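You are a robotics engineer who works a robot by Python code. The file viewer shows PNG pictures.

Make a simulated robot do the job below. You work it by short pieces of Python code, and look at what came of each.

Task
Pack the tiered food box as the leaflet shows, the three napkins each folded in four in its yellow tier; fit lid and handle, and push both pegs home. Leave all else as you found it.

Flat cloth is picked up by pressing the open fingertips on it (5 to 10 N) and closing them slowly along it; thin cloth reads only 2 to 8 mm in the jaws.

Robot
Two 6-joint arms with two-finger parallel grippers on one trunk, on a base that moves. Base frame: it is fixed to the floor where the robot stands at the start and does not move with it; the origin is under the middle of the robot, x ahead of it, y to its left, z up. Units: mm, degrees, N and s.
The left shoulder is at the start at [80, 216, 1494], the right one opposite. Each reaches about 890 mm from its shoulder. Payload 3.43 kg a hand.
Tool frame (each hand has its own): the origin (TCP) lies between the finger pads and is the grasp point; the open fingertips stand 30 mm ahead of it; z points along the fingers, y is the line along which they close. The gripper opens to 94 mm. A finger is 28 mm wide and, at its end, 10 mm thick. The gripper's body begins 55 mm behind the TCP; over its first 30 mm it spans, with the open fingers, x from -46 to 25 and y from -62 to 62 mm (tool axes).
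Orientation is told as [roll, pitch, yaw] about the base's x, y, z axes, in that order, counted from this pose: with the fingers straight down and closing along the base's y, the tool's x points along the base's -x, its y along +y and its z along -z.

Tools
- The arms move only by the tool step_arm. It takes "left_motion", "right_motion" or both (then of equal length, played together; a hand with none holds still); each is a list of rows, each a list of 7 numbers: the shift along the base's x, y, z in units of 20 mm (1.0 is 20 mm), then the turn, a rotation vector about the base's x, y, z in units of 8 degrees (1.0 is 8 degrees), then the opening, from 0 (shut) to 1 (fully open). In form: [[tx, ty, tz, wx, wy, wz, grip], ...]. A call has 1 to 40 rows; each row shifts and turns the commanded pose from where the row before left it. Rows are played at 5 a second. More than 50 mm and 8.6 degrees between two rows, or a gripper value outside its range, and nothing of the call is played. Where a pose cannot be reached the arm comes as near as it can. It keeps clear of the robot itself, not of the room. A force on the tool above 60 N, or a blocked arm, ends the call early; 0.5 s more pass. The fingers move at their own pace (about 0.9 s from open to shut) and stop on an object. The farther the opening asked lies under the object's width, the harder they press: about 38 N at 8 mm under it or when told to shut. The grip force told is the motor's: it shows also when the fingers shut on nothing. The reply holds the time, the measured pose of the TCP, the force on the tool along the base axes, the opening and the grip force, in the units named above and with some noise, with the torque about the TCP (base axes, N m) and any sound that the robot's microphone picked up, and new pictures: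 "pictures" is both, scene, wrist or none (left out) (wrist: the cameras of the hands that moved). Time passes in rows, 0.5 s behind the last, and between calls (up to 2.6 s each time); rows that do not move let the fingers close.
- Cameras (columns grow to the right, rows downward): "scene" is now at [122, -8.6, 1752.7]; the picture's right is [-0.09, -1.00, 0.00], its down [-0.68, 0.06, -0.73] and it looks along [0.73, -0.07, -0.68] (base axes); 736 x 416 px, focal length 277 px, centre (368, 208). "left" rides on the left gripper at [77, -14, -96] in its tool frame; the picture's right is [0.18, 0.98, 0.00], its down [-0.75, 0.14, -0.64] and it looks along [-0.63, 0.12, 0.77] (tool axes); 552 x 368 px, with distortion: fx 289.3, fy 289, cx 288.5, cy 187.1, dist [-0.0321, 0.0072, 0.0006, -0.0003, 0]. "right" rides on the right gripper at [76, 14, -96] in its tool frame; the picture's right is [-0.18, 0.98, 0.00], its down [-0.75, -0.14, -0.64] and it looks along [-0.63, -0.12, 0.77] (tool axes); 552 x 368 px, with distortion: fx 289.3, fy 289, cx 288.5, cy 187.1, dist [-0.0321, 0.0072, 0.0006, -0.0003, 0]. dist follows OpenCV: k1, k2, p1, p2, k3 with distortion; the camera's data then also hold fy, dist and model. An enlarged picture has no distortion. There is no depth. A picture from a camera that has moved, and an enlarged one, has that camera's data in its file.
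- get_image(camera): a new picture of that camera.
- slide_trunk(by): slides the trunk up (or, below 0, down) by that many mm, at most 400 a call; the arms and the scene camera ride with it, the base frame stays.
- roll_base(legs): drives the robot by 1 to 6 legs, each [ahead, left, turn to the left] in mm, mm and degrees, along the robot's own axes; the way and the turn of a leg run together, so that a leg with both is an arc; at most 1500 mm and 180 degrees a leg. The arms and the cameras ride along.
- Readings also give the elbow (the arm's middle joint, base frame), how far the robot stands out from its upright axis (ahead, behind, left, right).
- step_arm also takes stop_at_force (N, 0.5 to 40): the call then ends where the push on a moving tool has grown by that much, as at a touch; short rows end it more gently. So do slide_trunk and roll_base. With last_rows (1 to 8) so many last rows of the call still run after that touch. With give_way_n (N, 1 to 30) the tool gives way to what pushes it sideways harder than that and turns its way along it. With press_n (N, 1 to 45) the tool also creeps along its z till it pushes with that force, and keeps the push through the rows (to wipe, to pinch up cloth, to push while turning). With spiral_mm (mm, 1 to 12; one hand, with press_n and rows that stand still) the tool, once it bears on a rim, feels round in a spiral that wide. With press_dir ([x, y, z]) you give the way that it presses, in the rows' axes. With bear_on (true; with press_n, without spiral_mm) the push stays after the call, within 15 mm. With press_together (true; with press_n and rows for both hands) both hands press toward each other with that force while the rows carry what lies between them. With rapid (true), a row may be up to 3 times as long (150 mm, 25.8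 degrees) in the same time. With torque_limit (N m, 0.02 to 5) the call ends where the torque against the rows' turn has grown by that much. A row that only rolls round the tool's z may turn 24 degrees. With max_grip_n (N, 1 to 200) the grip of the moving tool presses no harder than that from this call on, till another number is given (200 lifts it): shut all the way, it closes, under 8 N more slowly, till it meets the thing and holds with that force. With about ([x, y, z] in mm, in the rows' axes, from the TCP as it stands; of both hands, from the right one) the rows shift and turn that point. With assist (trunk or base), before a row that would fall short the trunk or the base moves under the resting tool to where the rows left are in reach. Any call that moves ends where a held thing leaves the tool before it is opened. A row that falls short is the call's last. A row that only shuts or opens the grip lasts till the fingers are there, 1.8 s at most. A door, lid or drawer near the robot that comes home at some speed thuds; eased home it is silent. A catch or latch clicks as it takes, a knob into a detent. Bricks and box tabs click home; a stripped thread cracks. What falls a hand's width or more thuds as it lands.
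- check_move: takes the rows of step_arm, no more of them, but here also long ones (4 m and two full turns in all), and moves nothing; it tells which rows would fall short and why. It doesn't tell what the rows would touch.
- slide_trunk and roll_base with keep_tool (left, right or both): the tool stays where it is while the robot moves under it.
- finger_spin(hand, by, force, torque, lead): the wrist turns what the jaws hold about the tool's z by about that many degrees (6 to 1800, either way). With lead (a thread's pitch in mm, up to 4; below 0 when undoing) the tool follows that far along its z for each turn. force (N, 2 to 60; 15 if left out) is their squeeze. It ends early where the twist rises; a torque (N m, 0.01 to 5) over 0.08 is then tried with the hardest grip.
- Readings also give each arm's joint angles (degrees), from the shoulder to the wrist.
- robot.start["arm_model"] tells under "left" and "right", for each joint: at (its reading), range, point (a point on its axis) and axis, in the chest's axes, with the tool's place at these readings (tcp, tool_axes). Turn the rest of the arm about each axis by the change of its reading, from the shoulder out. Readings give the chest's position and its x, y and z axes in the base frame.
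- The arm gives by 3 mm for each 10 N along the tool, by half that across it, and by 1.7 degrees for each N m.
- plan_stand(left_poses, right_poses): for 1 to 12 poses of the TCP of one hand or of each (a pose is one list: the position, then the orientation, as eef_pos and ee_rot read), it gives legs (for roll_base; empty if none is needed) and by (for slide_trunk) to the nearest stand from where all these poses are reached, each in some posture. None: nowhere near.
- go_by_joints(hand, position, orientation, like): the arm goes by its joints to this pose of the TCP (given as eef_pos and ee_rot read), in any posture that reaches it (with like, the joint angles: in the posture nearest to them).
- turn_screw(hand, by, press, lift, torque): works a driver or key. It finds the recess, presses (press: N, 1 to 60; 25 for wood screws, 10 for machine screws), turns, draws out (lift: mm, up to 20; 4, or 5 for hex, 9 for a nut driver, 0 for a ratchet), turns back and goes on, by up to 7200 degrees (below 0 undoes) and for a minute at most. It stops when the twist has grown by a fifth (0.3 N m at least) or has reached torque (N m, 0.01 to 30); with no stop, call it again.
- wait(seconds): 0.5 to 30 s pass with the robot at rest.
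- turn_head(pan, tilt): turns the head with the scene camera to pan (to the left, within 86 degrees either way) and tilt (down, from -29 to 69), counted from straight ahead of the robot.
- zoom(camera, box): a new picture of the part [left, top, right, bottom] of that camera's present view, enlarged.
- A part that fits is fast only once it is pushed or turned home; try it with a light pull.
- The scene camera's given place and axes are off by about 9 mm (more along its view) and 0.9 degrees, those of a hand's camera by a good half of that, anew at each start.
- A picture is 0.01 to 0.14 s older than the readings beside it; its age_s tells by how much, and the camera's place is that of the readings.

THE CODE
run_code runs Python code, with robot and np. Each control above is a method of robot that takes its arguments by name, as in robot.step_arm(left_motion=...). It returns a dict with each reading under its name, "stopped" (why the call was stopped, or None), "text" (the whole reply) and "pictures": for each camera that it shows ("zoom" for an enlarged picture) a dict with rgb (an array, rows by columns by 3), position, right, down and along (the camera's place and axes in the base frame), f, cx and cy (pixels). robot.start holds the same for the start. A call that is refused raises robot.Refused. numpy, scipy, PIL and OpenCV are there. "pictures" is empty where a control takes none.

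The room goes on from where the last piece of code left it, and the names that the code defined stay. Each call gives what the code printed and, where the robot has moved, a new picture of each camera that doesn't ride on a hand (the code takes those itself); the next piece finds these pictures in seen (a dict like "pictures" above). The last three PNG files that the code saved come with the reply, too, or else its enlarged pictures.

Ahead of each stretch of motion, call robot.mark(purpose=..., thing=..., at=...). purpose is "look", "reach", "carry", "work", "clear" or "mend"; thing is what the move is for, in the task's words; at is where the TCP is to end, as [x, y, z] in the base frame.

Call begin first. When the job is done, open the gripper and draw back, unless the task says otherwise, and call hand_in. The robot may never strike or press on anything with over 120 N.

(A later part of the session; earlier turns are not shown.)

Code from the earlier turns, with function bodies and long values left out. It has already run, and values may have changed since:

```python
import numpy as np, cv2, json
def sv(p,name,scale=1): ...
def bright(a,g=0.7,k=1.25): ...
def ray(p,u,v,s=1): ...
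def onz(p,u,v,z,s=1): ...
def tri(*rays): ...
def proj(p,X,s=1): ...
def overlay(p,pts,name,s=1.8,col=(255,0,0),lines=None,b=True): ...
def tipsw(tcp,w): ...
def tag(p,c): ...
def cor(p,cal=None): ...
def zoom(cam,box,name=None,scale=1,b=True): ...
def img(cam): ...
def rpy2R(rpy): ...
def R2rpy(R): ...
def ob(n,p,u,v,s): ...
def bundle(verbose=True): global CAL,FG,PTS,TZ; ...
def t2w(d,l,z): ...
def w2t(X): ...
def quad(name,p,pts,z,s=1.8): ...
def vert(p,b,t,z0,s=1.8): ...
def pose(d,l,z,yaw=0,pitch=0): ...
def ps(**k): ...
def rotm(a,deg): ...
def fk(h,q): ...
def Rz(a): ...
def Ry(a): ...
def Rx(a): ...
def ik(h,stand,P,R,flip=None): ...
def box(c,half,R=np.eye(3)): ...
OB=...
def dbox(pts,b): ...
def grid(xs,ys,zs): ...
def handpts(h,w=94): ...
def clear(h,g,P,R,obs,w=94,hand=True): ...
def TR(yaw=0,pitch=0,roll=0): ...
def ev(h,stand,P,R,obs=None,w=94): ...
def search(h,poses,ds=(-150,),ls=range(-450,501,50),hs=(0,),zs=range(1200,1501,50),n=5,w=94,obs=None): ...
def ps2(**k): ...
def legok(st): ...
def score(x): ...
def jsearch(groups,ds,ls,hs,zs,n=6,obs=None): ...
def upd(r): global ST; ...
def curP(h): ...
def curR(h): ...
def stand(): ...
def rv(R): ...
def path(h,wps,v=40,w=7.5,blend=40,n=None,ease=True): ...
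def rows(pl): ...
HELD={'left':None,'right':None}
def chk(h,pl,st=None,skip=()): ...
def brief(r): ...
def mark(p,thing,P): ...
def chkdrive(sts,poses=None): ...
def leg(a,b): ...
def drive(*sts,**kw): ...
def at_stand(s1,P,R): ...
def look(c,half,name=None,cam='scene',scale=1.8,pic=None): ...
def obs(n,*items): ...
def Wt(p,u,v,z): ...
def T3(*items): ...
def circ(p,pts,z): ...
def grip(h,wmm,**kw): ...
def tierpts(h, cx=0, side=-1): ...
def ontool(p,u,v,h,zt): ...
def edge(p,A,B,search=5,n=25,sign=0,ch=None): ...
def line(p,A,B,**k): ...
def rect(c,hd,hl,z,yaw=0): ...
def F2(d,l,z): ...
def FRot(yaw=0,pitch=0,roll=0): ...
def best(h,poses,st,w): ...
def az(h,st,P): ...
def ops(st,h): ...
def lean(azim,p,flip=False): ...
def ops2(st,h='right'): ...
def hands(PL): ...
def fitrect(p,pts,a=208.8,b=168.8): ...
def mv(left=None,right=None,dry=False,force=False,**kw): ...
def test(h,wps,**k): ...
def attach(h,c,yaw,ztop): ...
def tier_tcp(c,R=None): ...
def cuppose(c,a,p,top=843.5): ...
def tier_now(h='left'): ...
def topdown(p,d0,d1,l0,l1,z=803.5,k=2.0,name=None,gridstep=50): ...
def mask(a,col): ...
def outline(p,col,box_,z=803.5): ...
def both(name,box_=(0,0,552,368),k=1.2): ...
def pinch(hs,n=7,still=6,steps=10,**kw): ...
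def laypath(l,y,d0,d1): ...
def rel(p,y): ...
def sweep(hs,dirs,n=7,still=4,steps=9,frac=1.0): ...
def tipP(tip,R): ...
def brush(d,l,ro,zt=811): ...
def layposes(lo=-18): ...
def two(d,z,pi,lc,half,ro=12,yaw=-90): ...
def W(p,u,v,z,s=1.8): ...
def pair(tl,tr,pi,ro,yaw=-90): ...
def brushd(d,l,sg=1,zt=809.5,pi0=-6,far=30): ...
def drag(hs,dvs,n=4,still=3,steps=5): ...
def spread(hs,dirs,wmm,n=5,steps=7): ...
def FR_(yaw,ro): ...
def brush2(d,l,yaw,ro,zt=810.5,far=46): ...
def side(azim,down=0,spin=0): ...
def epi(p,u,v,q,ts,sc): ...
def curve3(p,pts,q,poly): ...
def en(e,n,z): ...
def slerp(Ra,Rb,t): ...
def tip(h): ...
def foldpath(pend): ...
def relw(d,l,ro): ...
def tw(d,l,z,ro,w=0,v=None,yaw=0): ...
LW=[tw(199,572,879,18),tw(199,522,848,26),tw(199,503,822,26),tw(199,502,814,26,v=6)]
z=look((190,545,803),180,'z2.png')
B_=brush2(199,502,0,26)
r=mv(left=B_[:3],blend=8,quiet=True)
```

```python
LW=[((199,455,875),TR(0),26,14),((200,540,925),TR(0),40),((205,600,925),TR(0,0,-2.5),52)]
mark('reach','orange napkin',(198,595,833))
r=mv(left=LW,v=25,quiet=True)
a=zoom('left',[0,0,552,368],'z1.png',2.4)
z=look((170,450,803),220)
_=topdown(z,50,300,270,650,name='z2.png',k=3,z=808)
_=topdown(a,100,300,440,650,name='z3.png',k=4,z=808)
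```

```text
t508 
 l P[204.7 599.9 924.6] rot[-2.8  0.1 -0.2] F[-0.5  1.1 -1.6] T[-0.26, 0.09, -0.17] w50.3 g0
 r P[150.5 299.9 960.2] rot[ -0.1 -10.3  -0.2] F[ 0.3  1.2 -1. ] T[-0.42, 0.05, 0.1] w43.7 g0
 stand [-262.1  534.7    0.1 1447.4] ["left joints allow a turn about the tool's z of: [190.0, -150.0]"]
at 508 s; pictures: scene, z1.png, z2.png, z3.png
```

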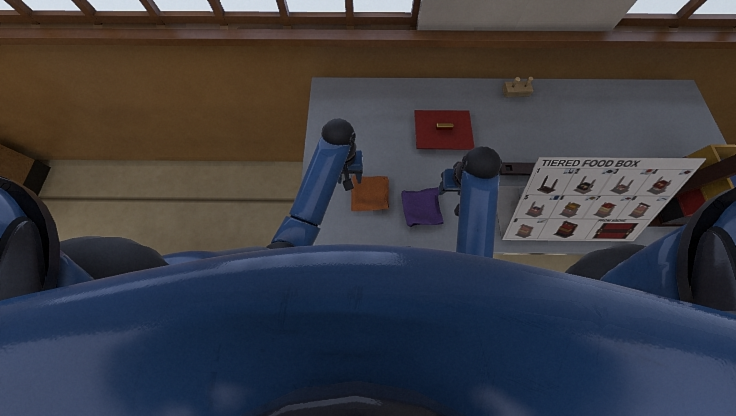

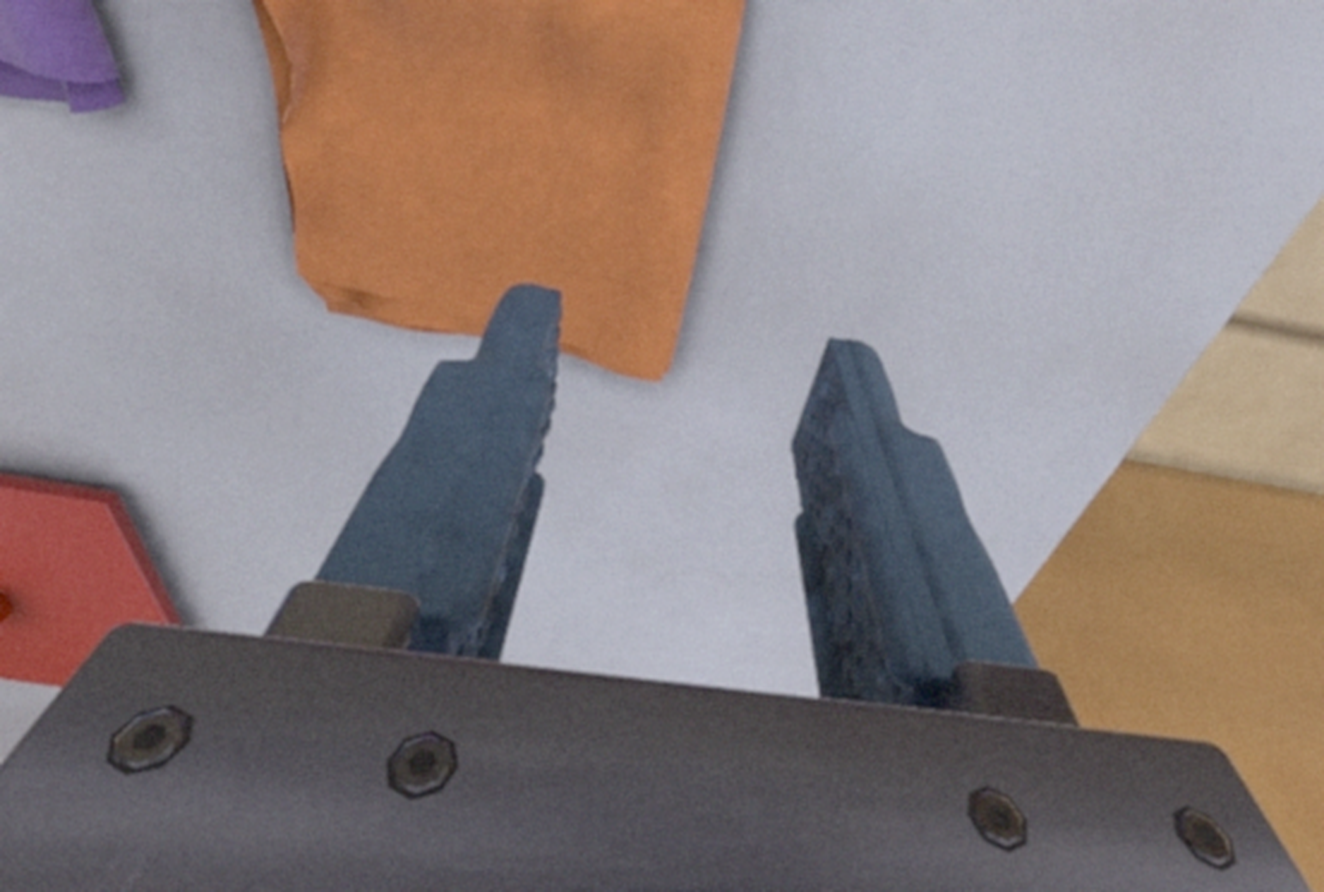

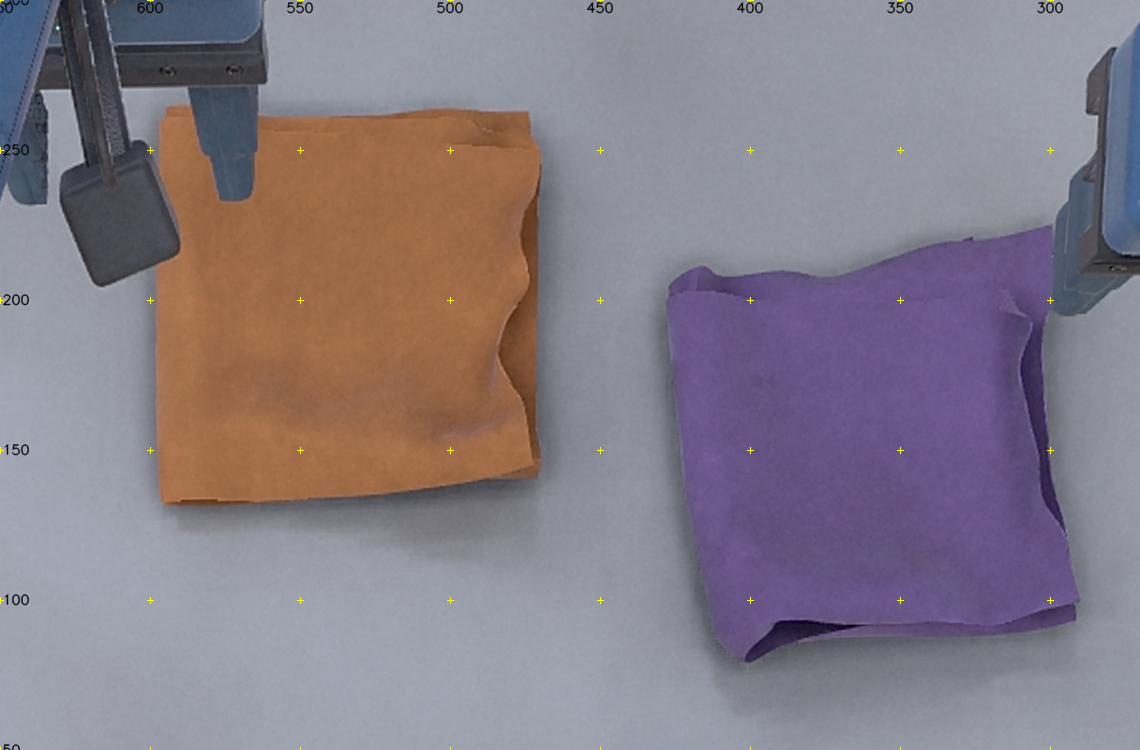

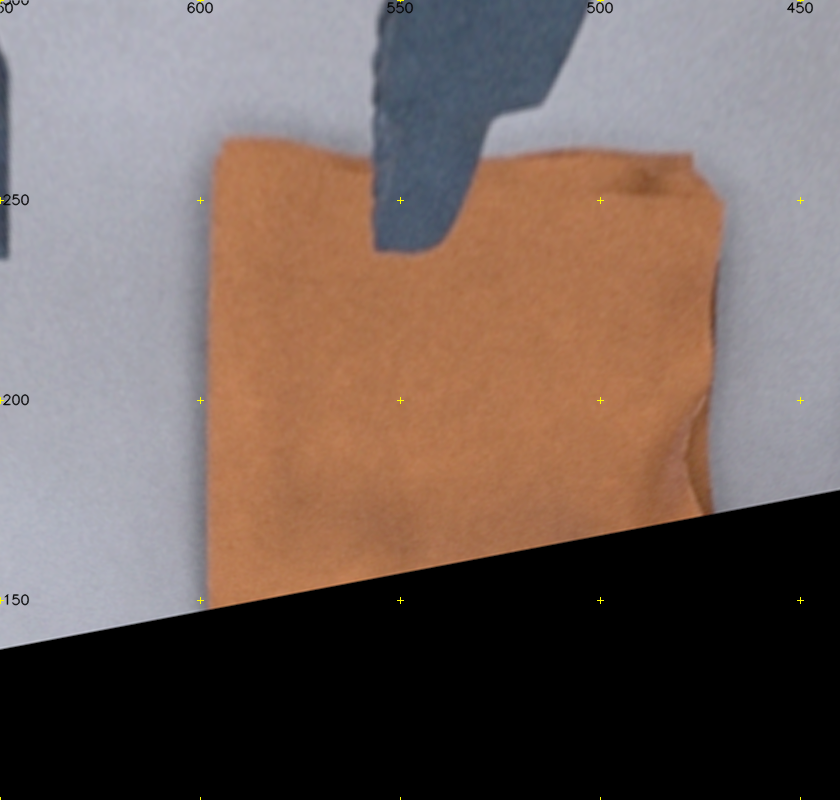

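```python
Rl=TR(0,0,-2.5); Rr=FR_(8,-2.5)
LW=[((198,587.3,870),Rl,52),((198,587.3,834.2),Rl,52,9)]
RW=[((146,395,915),FR_(6,-2),52),((144.5,410.4,870),Rr,52),((144.5,410.4,834.2),Rr,52,9)]
PL=mv(left=LW,right=RW,dry=True,v=25); print(hands(PL))
mark('reach','purple and orange napkins',RW[-1][0])
r=mv(left=LW,right=RW,v=25,quiet=True)
a,b=both('c1.png')
```

```text
left rows 11 clear (30, 'table', 11) margin 13 D 579 qend [-22.0, 9.0, 0.0, 77.0, 2.0, -85.0, 22.0]
right rows 11 clear (30, 'table', 11) margin 12 D 531 qend [-17.0, -2.0, 0.0, 91.0, -2.0, -89.0, 9.0]
every row is in reach
(72, 9)
t511 
 l P[198.8 586.9 834.5] rot[-2.1  0.2  0.3] F[ 1.2  0.8 -0.6] T[-0.19, 0.21, -0.21] w50.3 g0
 r P[144.1 411.8 833.6] rot[-2.3  0.2  7.9] F[ 0.6 -1.9  1.5] T[0.19, -0.0, 0.11] w51.4 g0
 stand [-262.1  534.6    0.1 1447.4] ["left joints allow a turn about the tool's z of: [190.0, -150.0]", "right joints allow a turn about the tool's z of: [160.0, -180.0]"]
at 511 s; pictures: scene, c1.png
```

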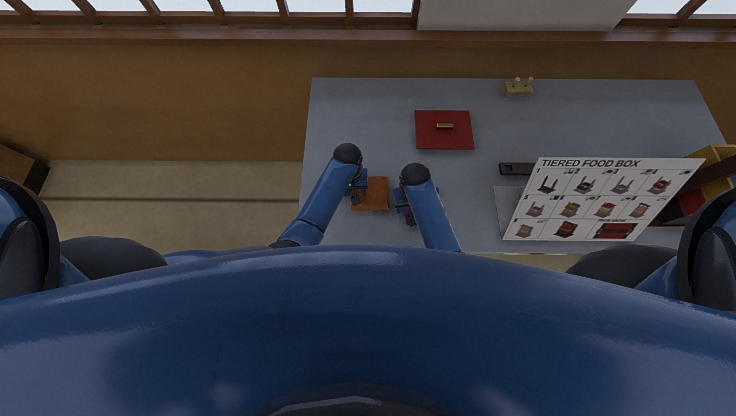

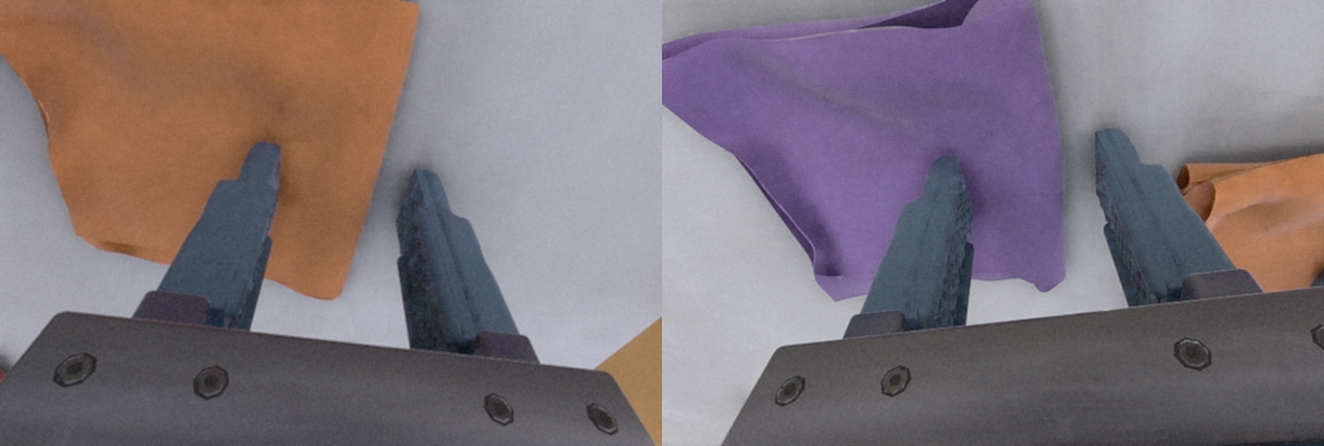

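```python
mark('reach','purple and orange napkins',(148,386,832))
r=sweep(['left','right'],[(0,-1),(0.139,-0.99)])
a,b=both('c1.png')
```

```text
t514 
 l P[199.2 563.5 832. ] rot[-2.4  0.1  0.3] F[1.3 1.8 4.5] T[0.14, 0.39, -0.22] w8.5 g17
 r P[147.4 387.9 831.9] rot[-2.6 -0.1  8.4] F[-0.3  2.1  7. ] T[-0.18, 0.08, -0.02] w6.3 g5
 stand [-263.5  535.4    0.1 1447.4] ["left joints allow a turn about the tool's z of: [190.0, -140.0]", "right joints allow a turn about the tool's z of: [160.0, -170.0]"]
at 514 s; pictures: scene, c1.png
```

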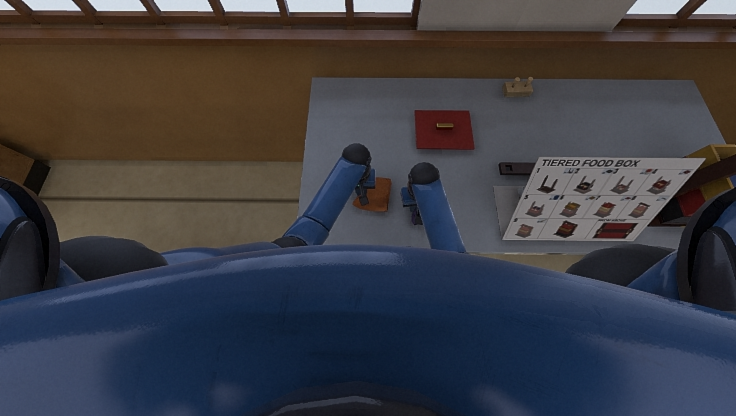

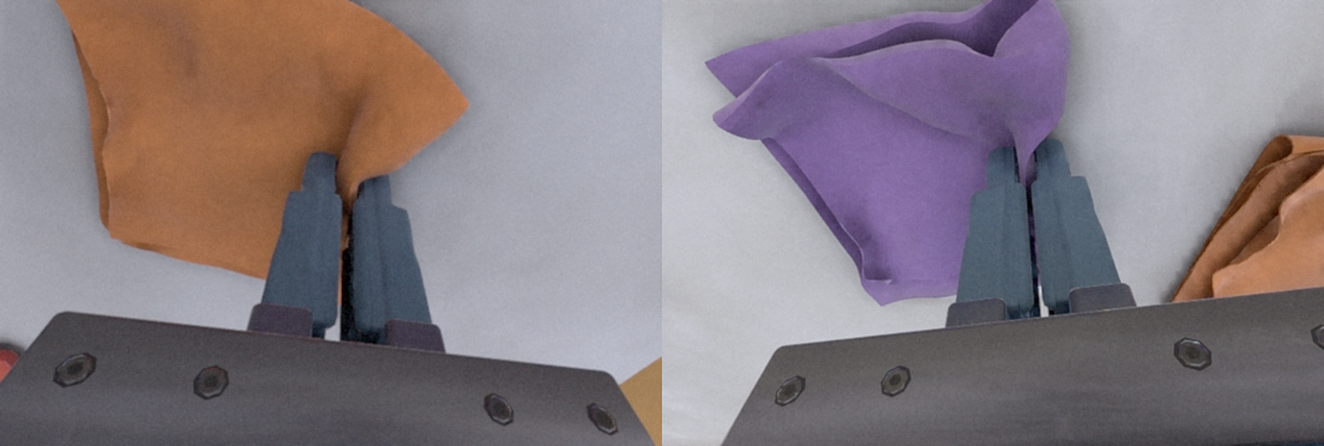

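```python
LW=[((199,563,842),None,0,5),((199,545,900),TR(0),0,14),((190,550,975),TR(0,8),0)]
RW=[((147.5,387,842),None,0,5),((150,365,900),FR_(8,0),0,14),((150,345,975),TR(4,10),0)]
mark('carry','purple and orange napkins',RW[-1][0])
r=mv(left=LW,right=RW,v=18,quiet=True,blend=25)
a,b=both('c1.png')
z=look((170,450,900),220,'z2.png')
```

```text
t518 
 l P[190.3 549.3 971.1] rot[ 0.1 -7.8 -0.1] F[ 0.6  0.6 -1.2] T[-0.27, 0.26, -0.28] w8.5 g16
 r P[150.6 343.2 972.2] rot[-0.4 -9.5  3.7] F[-0.8  1.8 -2.3] T[-0.31, -0.1, -0.13] w3.0 g38
 stand [-261.8  534.6    0.1 1447.4] ["left joints allow a turn about the tool's z of: [200.0, -140.0]", "right joints allow a turn about the tool's z of: [170.0, -170.0]"]
at 518 s; pictures: scene, c1.png, z2.png
```

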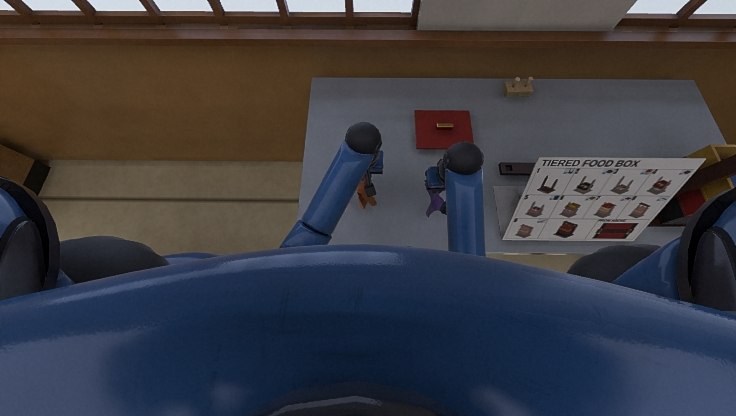

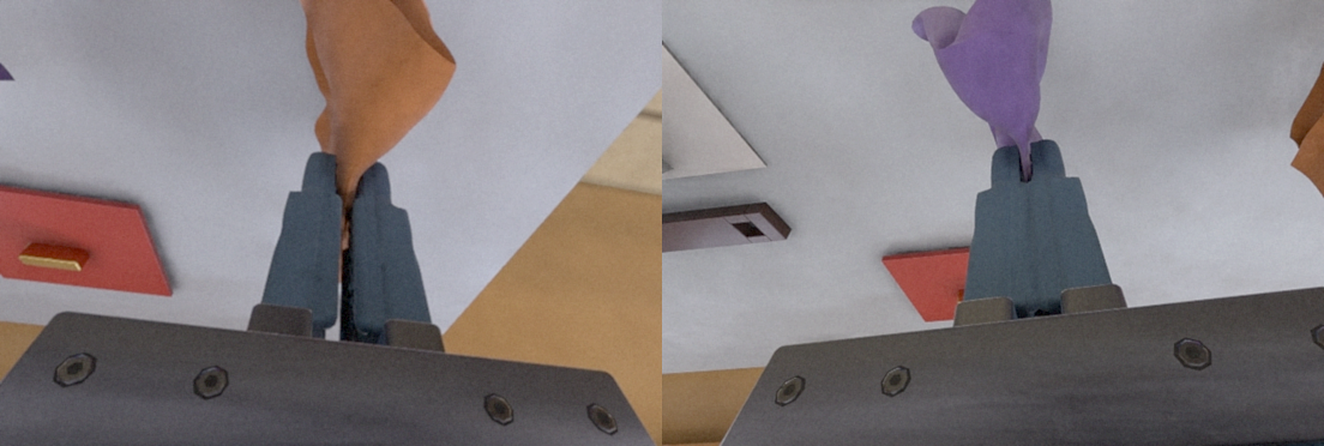

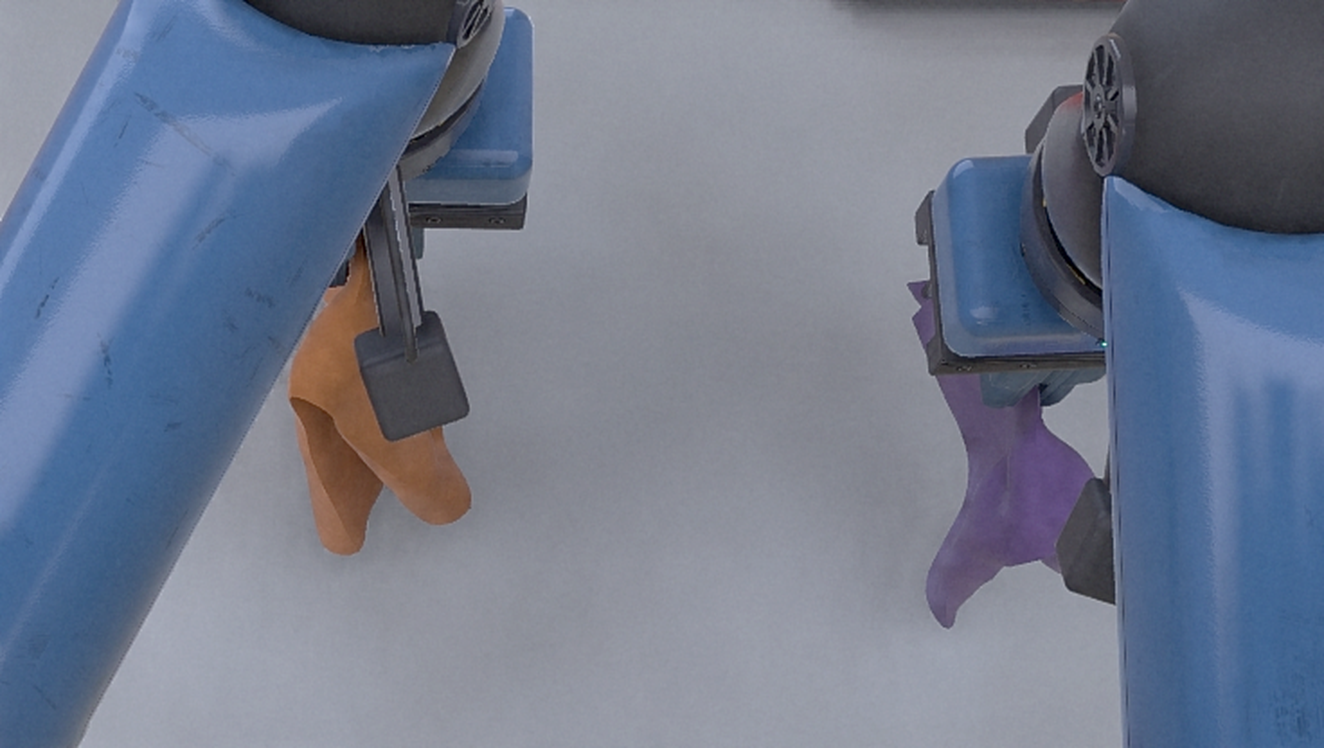

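```python
SB=(-410,-520,0,1447)
for h,yaw,lo,pts in (('left',90,26,[(-230,1120,34),(-110,1122,28),(20,1122,20),(112,1120,20),(112,1066,22),(50,1046,22),(0,1025,22),(-28,995,22)]),('right',-90,-10,[(-230,1066,30),(-112,1066,26),(-50,1046,16),(0,1030,6),(28,1005,0),(28,1005,-6)])):
    for d,zt,pi in pts:
        R=FRot(yaw,pi); e=ev(h,SB,tipP(F2(d,lo,zt),R),R,{k:v for k,v in OB.items() if k!='black'},w=10); print(h,d,zt,pi,e)
```

```text
left -230 1120 34 None
left -110 1122 28 None
left 20 1122 20 {'q': [-22.0, 33.0, 0.0, 97.0, -8.0, -112.0, 108.0], 'm': 3, 'c': 74, 'k': 'tenL', 'D': 506}
left 112 1120 20 {'q': [-19.0, 46.0, 0.0, 73.0, -7.0, -100.0, 107.0], 'm': 15, 'c': 78, 'k': 'tenL', 'D': 591}
left 112 1066 22 {'q': [-19.0, 41.0, 0.0, 71.0, -7.0, -91.0, 108.0], 'm': 24, 'c': 46, 'k': 'tenL', 'D': 597}
left 50 1046 22 {'q': [-21.0, 30.0, 0.0, 86.0, -8.0, -96.0, 109.0], 'm': 19, 'c': 38, 'k': 'tenL', 'D': 547}
left 0 1025 22 {'q': [-24.0, 22.0, 0.0, 96.0, -9.0, -98.0, 111.0], 'm': 17, 'c': 38, 'k': 'tenL', 'D': 512}
left -28 995 22 {'q': [-25.0, 17.0, 0.0, 98.0, -9.0, -95.0, 113.0], 'm': 20, 'c': 38, 'k': 'tenL', 'D': 502}
right -230 1066 30 {'q': [-50.0, -4.0, 0.0, 137.0, -24.0, -110.0, 127.0], 'm': 5, 'c': 222, 'k': 'postR', 'D': 321}
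right -112 1066 26 {'q': [-34.0, 11.0, 0.0, 120.0, -15.0, -108.0, 116.0], 'm': 7, 'c': 116, 'k': 'tenR', 'D': 405}
right -50 1046 16 {'q': [-27.0, 22.0, 0.0, 102.0, -8.0, -110.0, 113.0], 'm': 5, 'c': 59, 'k': 'tenR', 'D': 486}
right 0 1030 6 {'q': [-23.0, 34.0, 0.0, 81.0, -2.0, -109.0, 112.0], 'm': 6, 'c': 35, 'k': 'tenL', 'D': 566}
right 28 1005 0 {'q': [-21.0, 41.0, 0.0, 62.0, -0.0, -104.0, 111.0], 'm': 11, 'c': 30, 'k': 'tenL', 'D': 620}
right 28 1005 -6 {'q': [-20.0, 47.0, 0.0, 53.0, 2.0, -105.0, 110.0], 'm': 10, 'c': 39, 'k': 'tenL', 'D': 642}
at 518 s; pictures: none, as the robot has not moved
```

```python
def fp(d,l,zt,yaw,pi):
    R=FRot(yaw,pi); return tipP(F2(d,l,zt),R),R
for d,l,zt,pi in [(-230,120,1075,36),(-110,50,1095,32),(20,26,1118,25),(105,26,1120,20)]:
    print(d,ev('left',SB,*fp(d,l,zt,90,pi),{k:v for k,v in OB.items() if k!='black'},w=10))
CL=at_stand(SB,*fp(-230,120,1075,90,36)); CR=at_stand(SB,*fp(-230,-260,1060,-90,30))
print(CL[0],CR[0])
LW=[(*CL,0)]; RW=[(*CR,0)]
PL=mv(left=LW,right=RW,dry=True,v=15,w=6); print(hands(PL))
```

```text
-230 None
-110 {'q': [-30.0, 7.0, 0.0, 129.0, -16.0, -107.0, 112.0], 'm': 8, 'c': 106, 'k': 'tenL', 'D': 362}
20 {'q': [-23.0, 30.0, 0.0, 101.0, -10.0, -107.0, 108.0], 'm': 8, 'c': 72, 'k': 'tenL', 'D': 491}
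105 {'q': [-19.0, 45.0, 0.0, 75.0, -7.0, -101.0, 107.0], 'm': 14, 'c': 76, 'k': 'tenL', 'D': 584}
[  88.1  656.4 1099.7] [  93.2  276.4 1086.4]
left UNREACHABLE at row 16 [  95.8  648.3 1089.9]
right UNREACHABLE at row 16 [  97.5  281.5 1077.7]
left hand would fall short: row 17, 18 (row 17: joint 3 at its end (1 is at the shoulder); short by 11.0 mm and 5.0 degrees; the last pose is in reach with the trunk moved by 50.0 mm; with assist the robot looks for a place from which the rows are in reach)
right hand would fall short: row 16, 17, 18 (row 16: joint 3 at its end (1 is at the shoulder); short by 3.0 mm and 1.0 degrees; the last pose is in reach with the trunk moved by 50.0 mm; with assist the robot looks for a place from which the rows are in reach)
(104, 0)
at 518 s; pictures: scene
```

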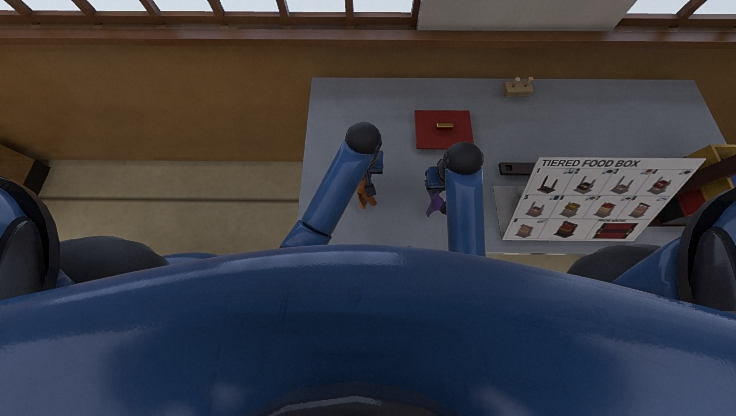

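```python
CL=at_stand(SB,*fp(-170,120,1050,90,26)); CR=at_stand(SB,*fp(-170,-260,1050,-90,26))
LW=[(*CL,0)]; RW=[(*CR,0)]
PL=mv(left=LW,right=RW,dry=True,v=15,w=6); print(hands(PL))
mark('carry','purple and orange napkins',CR[0])
r=mv(left=LW,right=RW,v=15,w=6,quiet=True)
a,b=both('c1.png')
z=look((170,280,1000),130,'z2.png')
z=look((170,660,1000),130,'z3.png')
```

```text
left rows 18 clear (167, 'table', 0) margin 9 D 484 qend [-21.0, -6.0, 0.0, 137.0, -10.0, -106.0, 107.0]
right rows 18 clear (140, 'leaf', 9) margin 8 D 405 qend [10.0, -8.0, 0.0, 139.0, 5.0, -105.0, 82.0]
every row is in reach
(104, 0)
t521 STOPPED: stopped in row 13 (left hand): the held thing left the tool; the commanded pose is now the measured one 
 l P[ 163.3  625.2 1045.6] rot[-20.3  -6.9  63.8] F[0.7 1.4 0.2] T[-0.16, -0.01, -0.41] w0.0 g29
 r P[ 153.6  296.8 1045.7] rot[ 20.3  -7.6 -62.4] F[ 0.3  1.2 -1.3] T[-0.32, 0.2, 0.08] w3.0 g38
 stand [-262.2  534.8    0.1 1447.4] ["left joints allow a turn about the tool's z of: [250.0, -80.0]", "right joints allow a turn about the tool's z of: [110.0, -220.0]", 'stopped in row 13 (left hand): the held thing left the tool; the commanded pose is now the measured one']
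at 522 s; pictures: scene, c1.png, z2.png, z3.png
```

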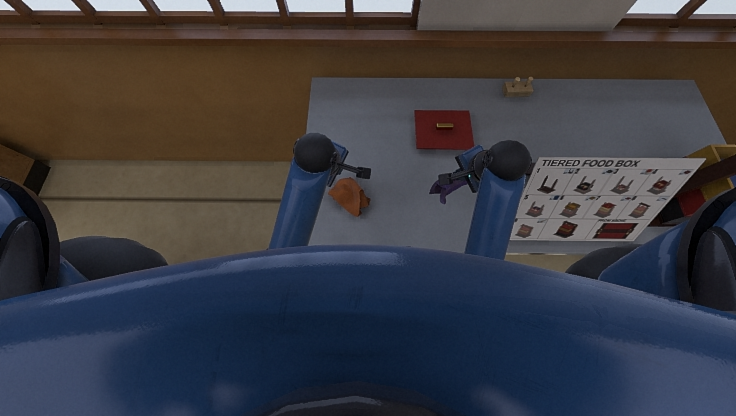

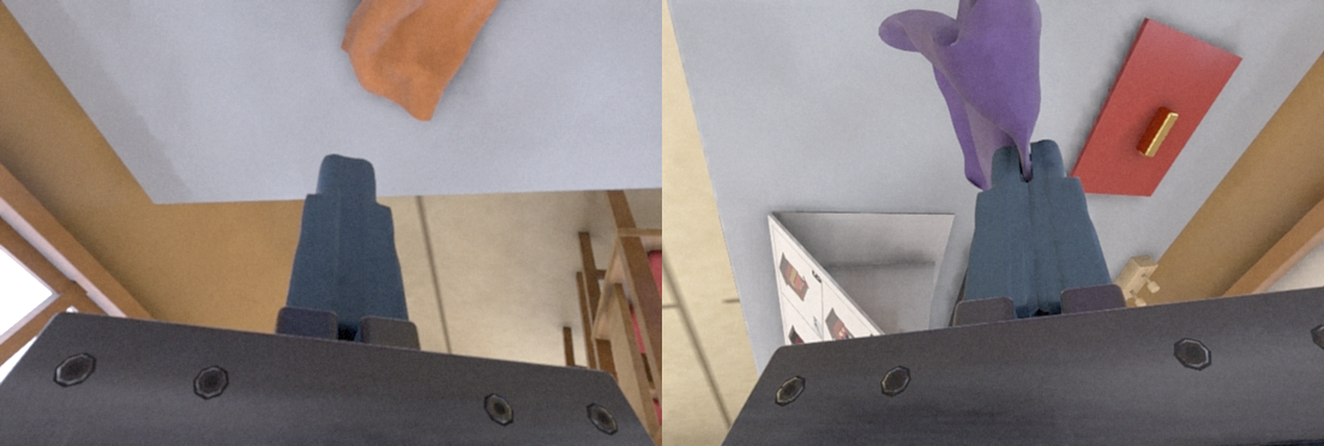

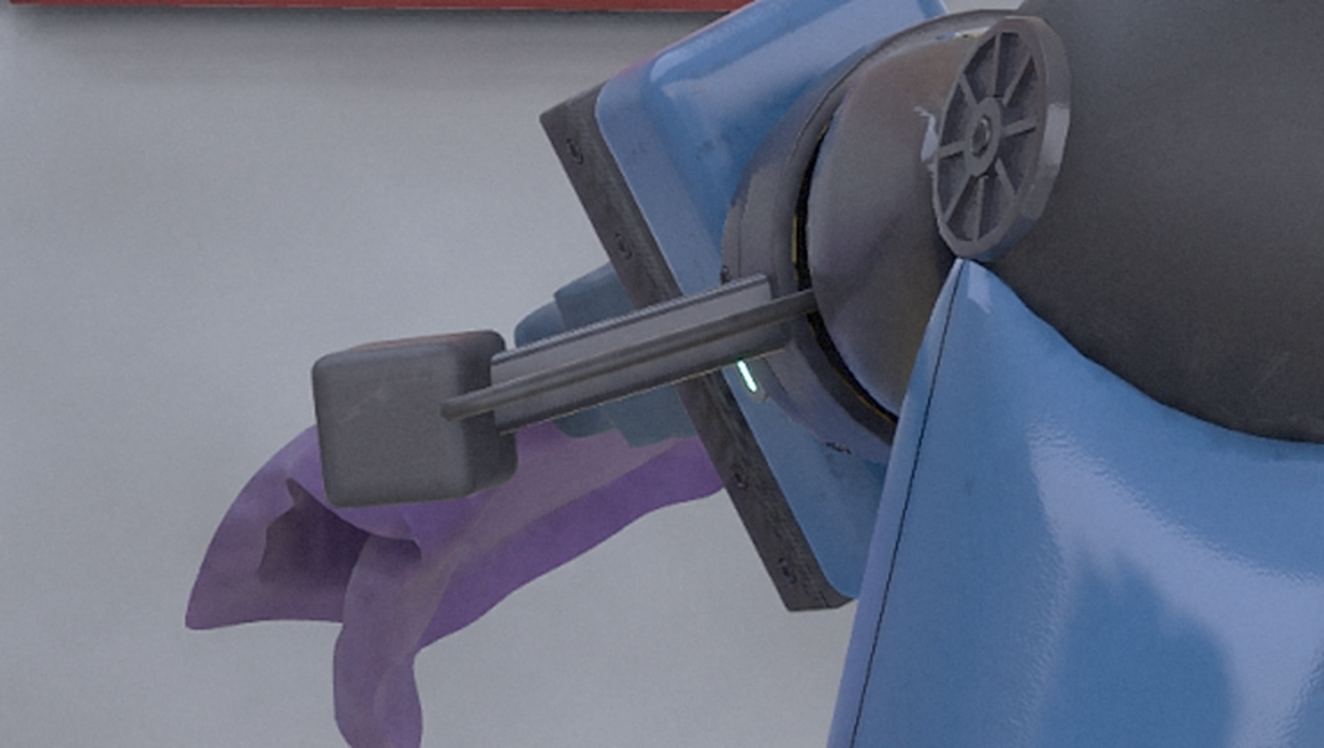

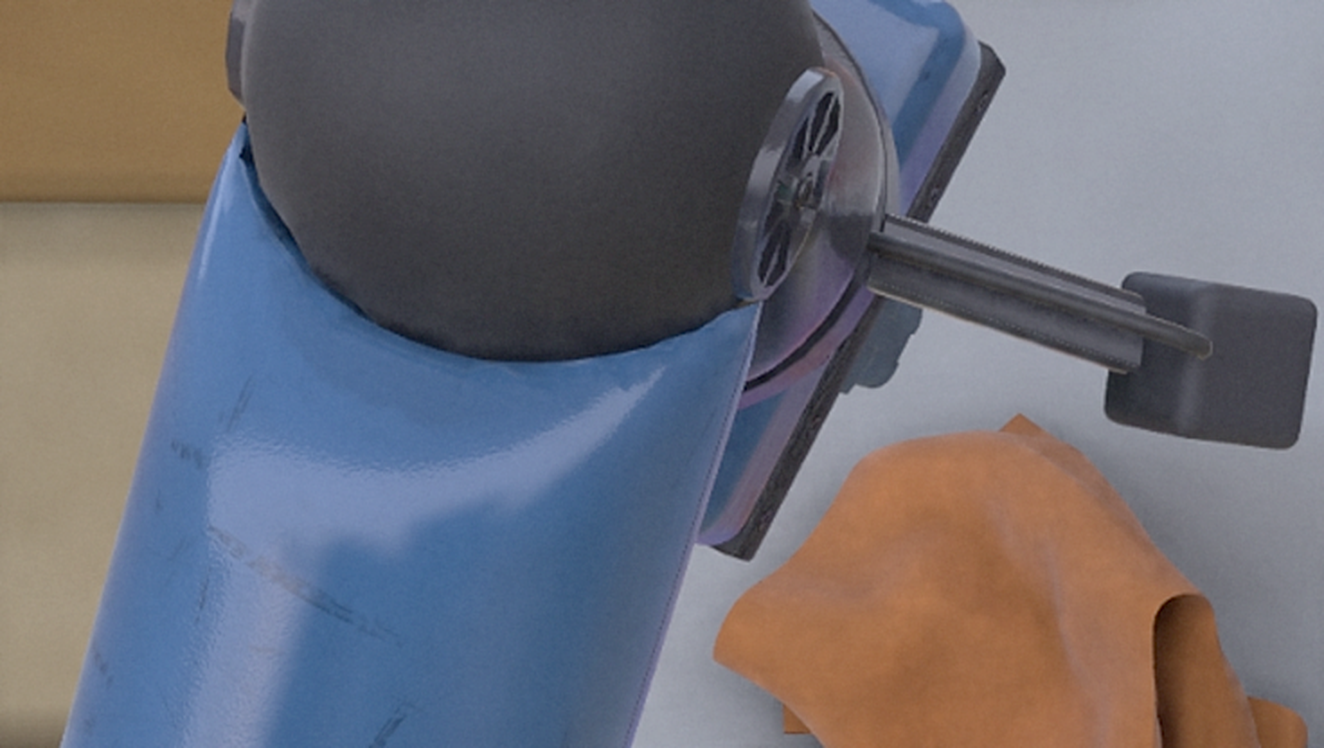

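```python
z=look((200,600,810),130,'z1.png')
_=topdown(z,100,300,500,720,name='z2.png',k=4,z=812)
b=zoom('right',[150,0,420,180],'z3.png',2.4)
```

```text
at 522 s; pictures: z1.png, z2.png, z3.png
```

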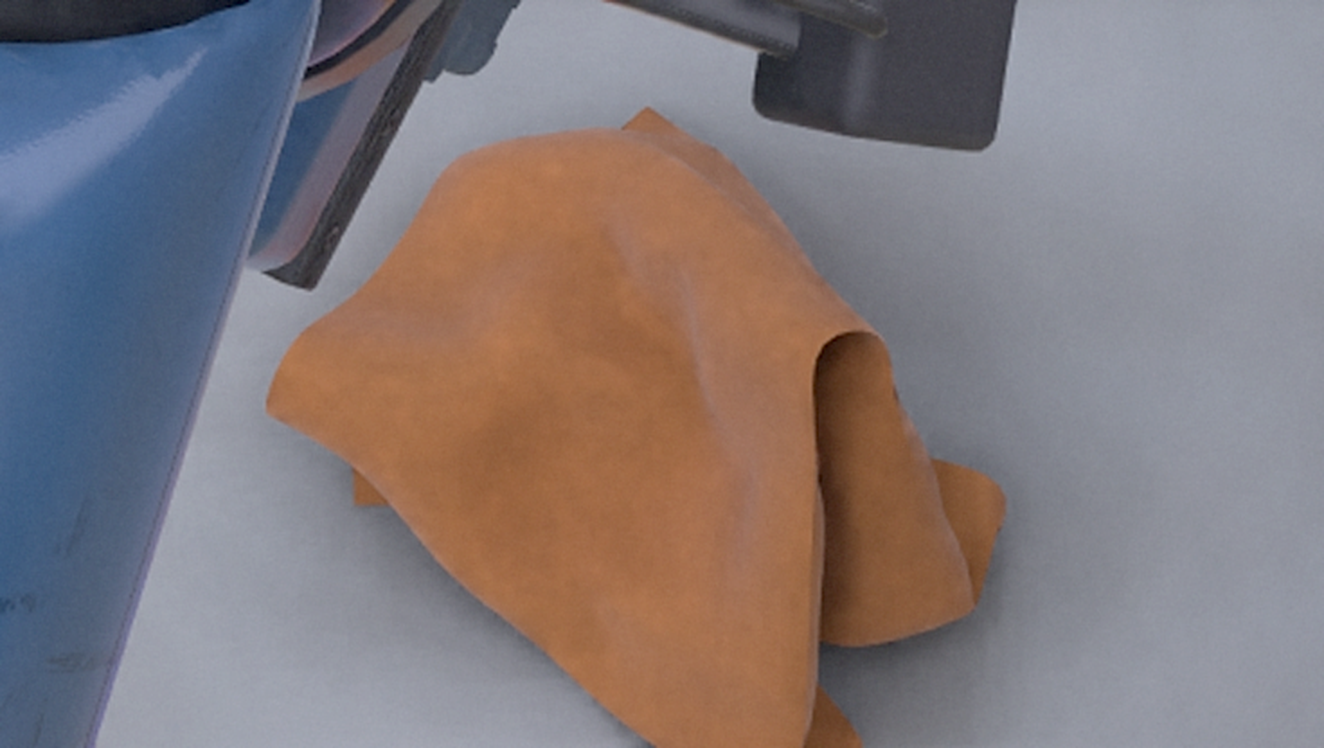

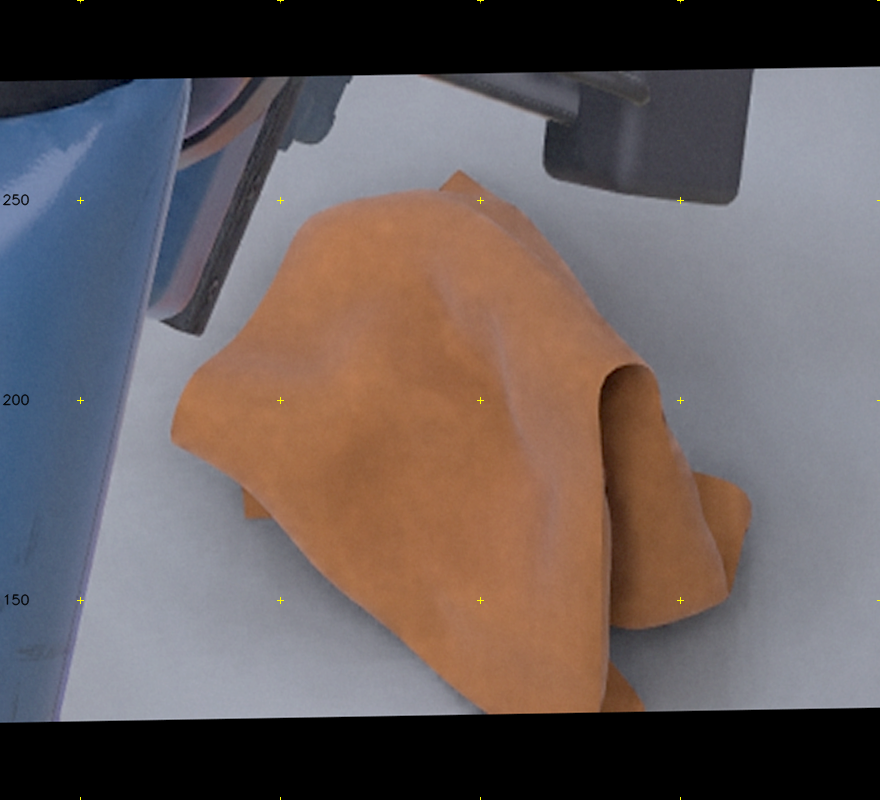

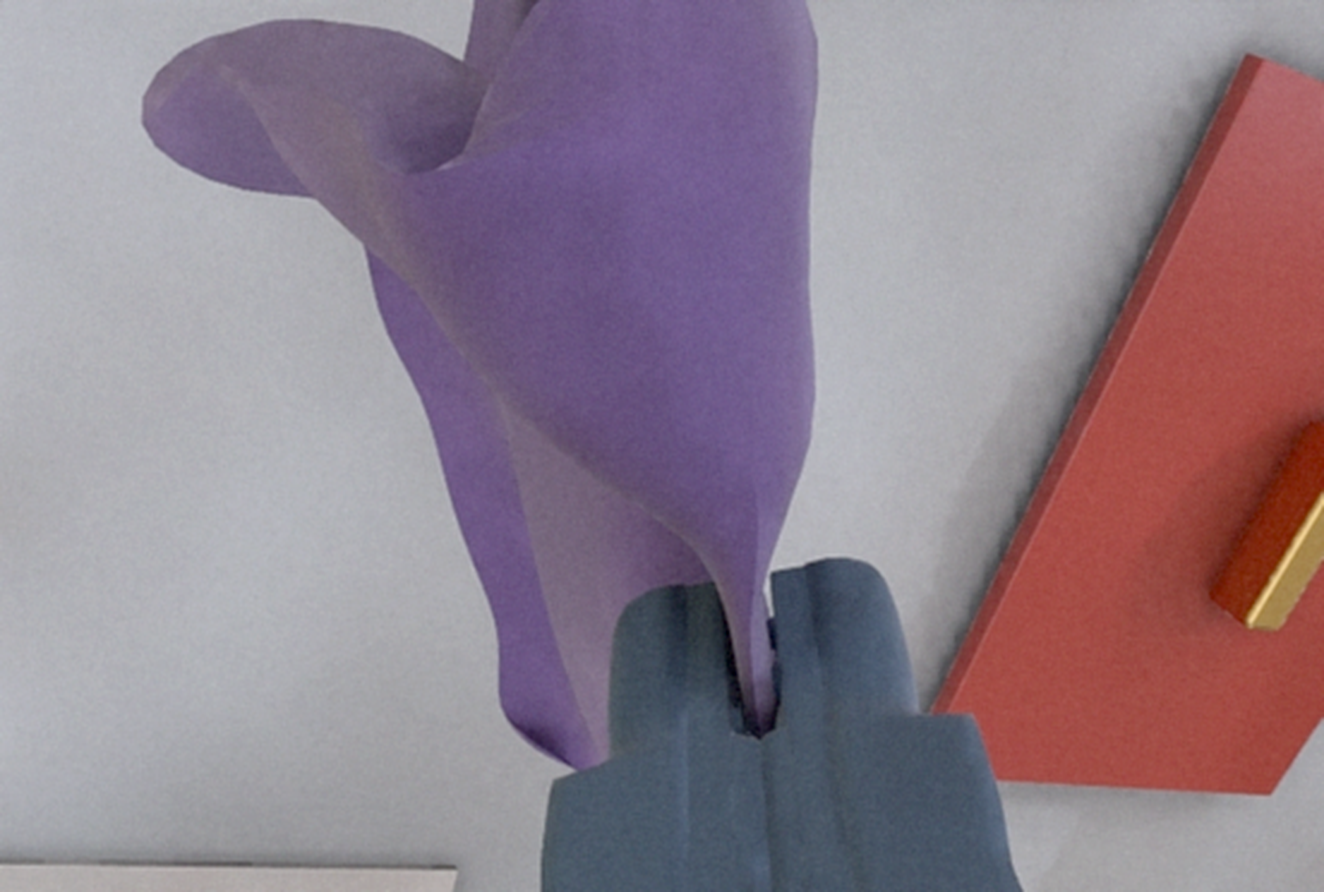

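```python
z=look((165,320,960),130,'z1.png')
b=zoom('right',[0,0,552,368],'z3.png',2.4)
print(tip('right'))
```

```text
[ 164.5  298.3 1017.8]
at 522 s; pictures: z1.png, z3.png
```

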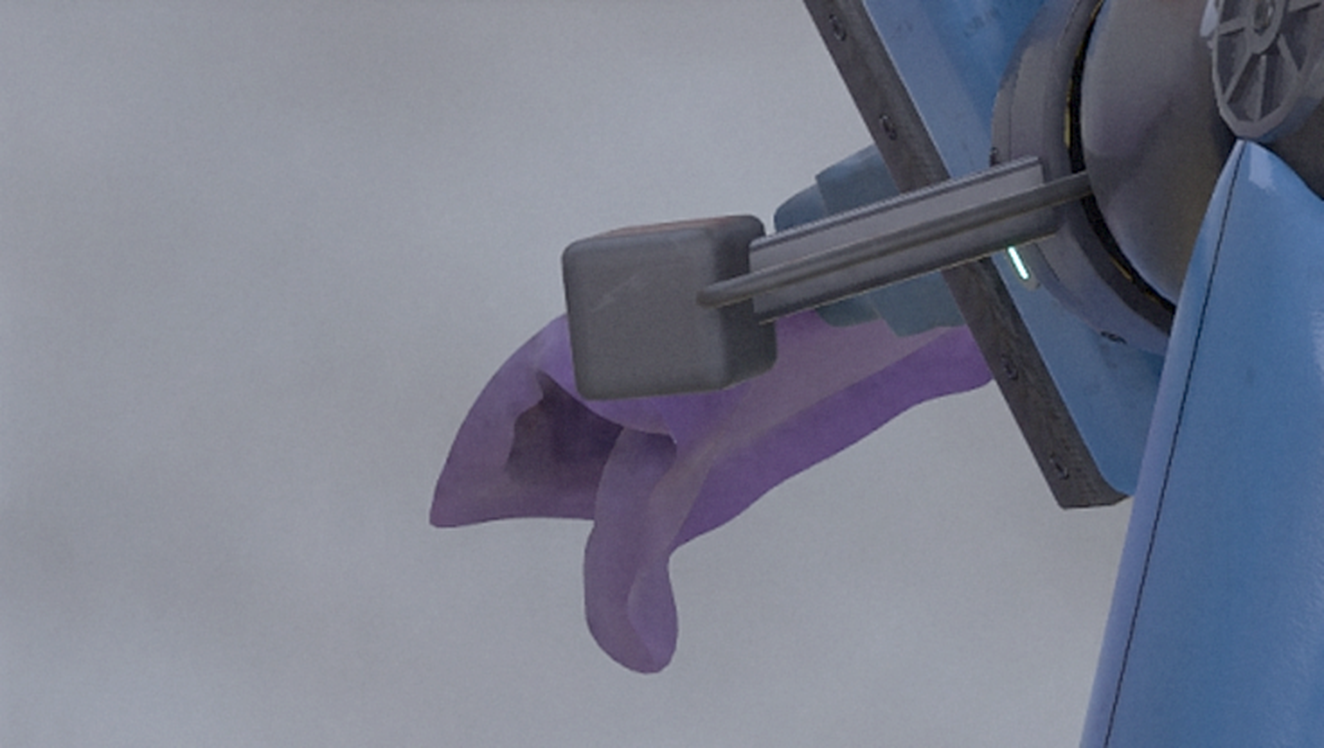

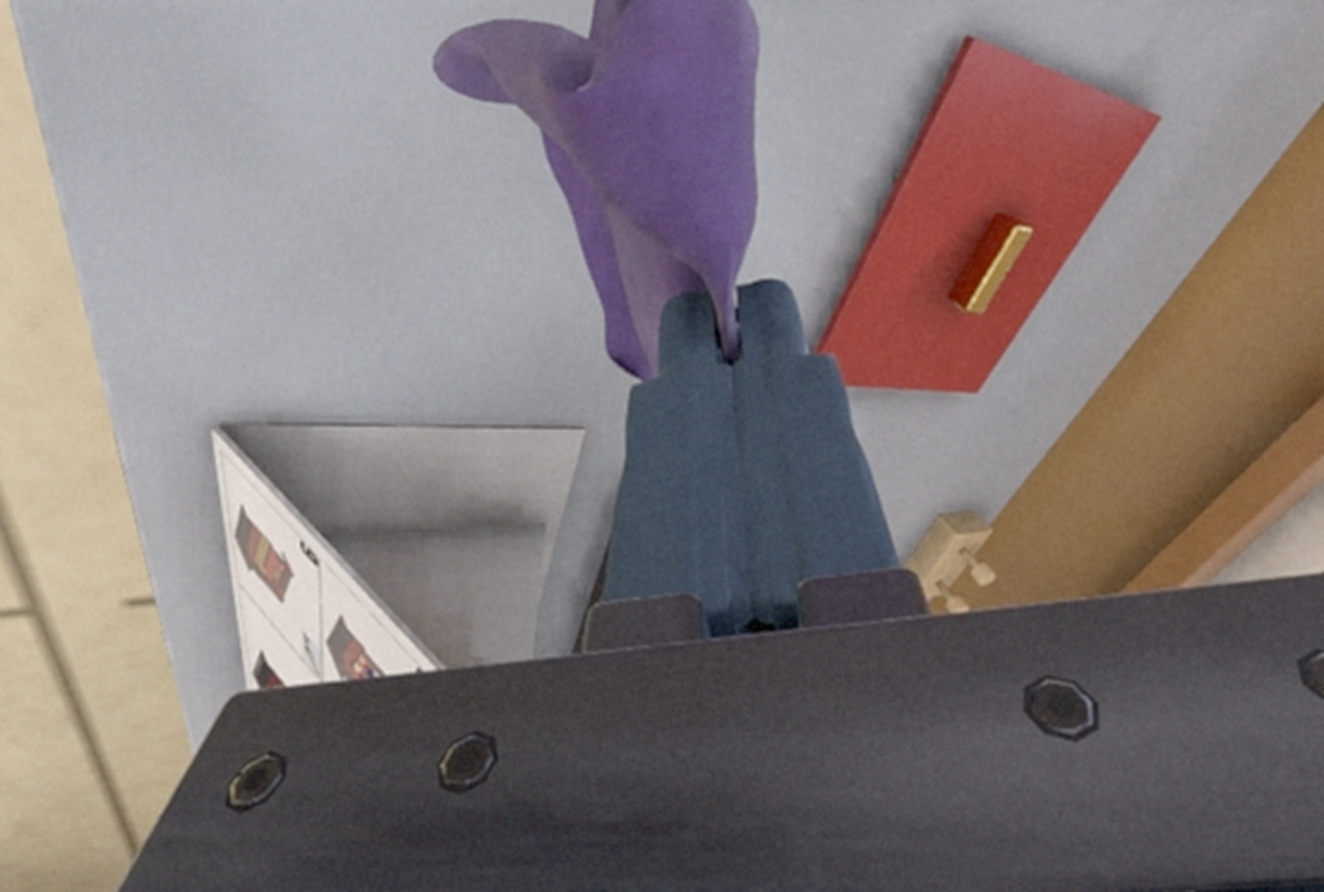

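```python
print(T3((z,648,672),(b,436,62)))
print(T3((z,675,440),(b,580,90)))
print(T3((z,985,385),(b,610,355)))
for zz in (900,920,940): print(Wt(z,432,522,zz))
```

```text
(array([114.5, 318.9, 929.1]), [0.1, 0.1])
(array([ 118.6,  340.4, 1031.3]), [0.5, 0.5])
(array([170.2, 252.1, 947.3]), [0.2, 0.2])
[158.9 353.3 900. ]
[150.2 357.9 920. ]
[141.5 362.5 940. ]
at 522 s; pictures: none, as the robot has not moved
```

```python
CL=at_stand(SB,*fp(-190,250,1030,30,20)); CR=at_stand(SB,*fp(-170,-200,1050,-90,26))
LW=[(*CL,30)]; RW=[(*CR,0)]
mark('carry','purple napkin',F2(-30,22,1026))
r=mv(left=LW,right=RW,v=25,w=5)
HELD['right']=np.array([[x,y,zz] for x in(-65,65) for y in(-50,20) for zz in(30,130)],float)
chkdrive([(-385,400,0),SB[:3]])
b=zoom('right',[0,0,552,368],'z3.png',2.4)
```

```text
left rows 9 clear (235, 'table', 0) margin 7 D 363 qend [8.0, -9.0, 0.0, 138.0, 3.0, -108.0, 23.0]
right rows 9 clear (144, 'leaf', 0) margin 8 D 337 qend [-4.0, -9.0, 0.0, 139.0, -2.0, -105.0, 93.0]
t525 
 l P[ 134.3  786.6 1058.5] rot[-10.3 -17.2  32.1] F[ 0.6 -1.  -0.2] T[-0.05, 0.03, -0.05] w31.1 g0
 r P[ 154.3  337.1 1077.5] rot[ 26.    0.1 -89.8] F[-0.6  0.2 -1.3] T[-0.16, -0.13, -0.02] w3.0 g38
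 stand [-262.2  534.7    0.1 1447.4] ["left joints allow a turn about the tool's z of: [190.0, -140.0]", "right joints allow a turn about the tool's z of: [80.0, -260.0]"]
left drive clear (146, 'leaf', 1, np.float64(0.57)) ends [ -13.  -269.  1058.5] [-10.3 -17.2  32. ]
right drive clear (13, 'held-black', 1, np.float64(0.64)) ends [   6.1 -718.5 1077.5] [ 26.    0.1 -89.9]
at 525 s; pictures: scene, z3.png
```

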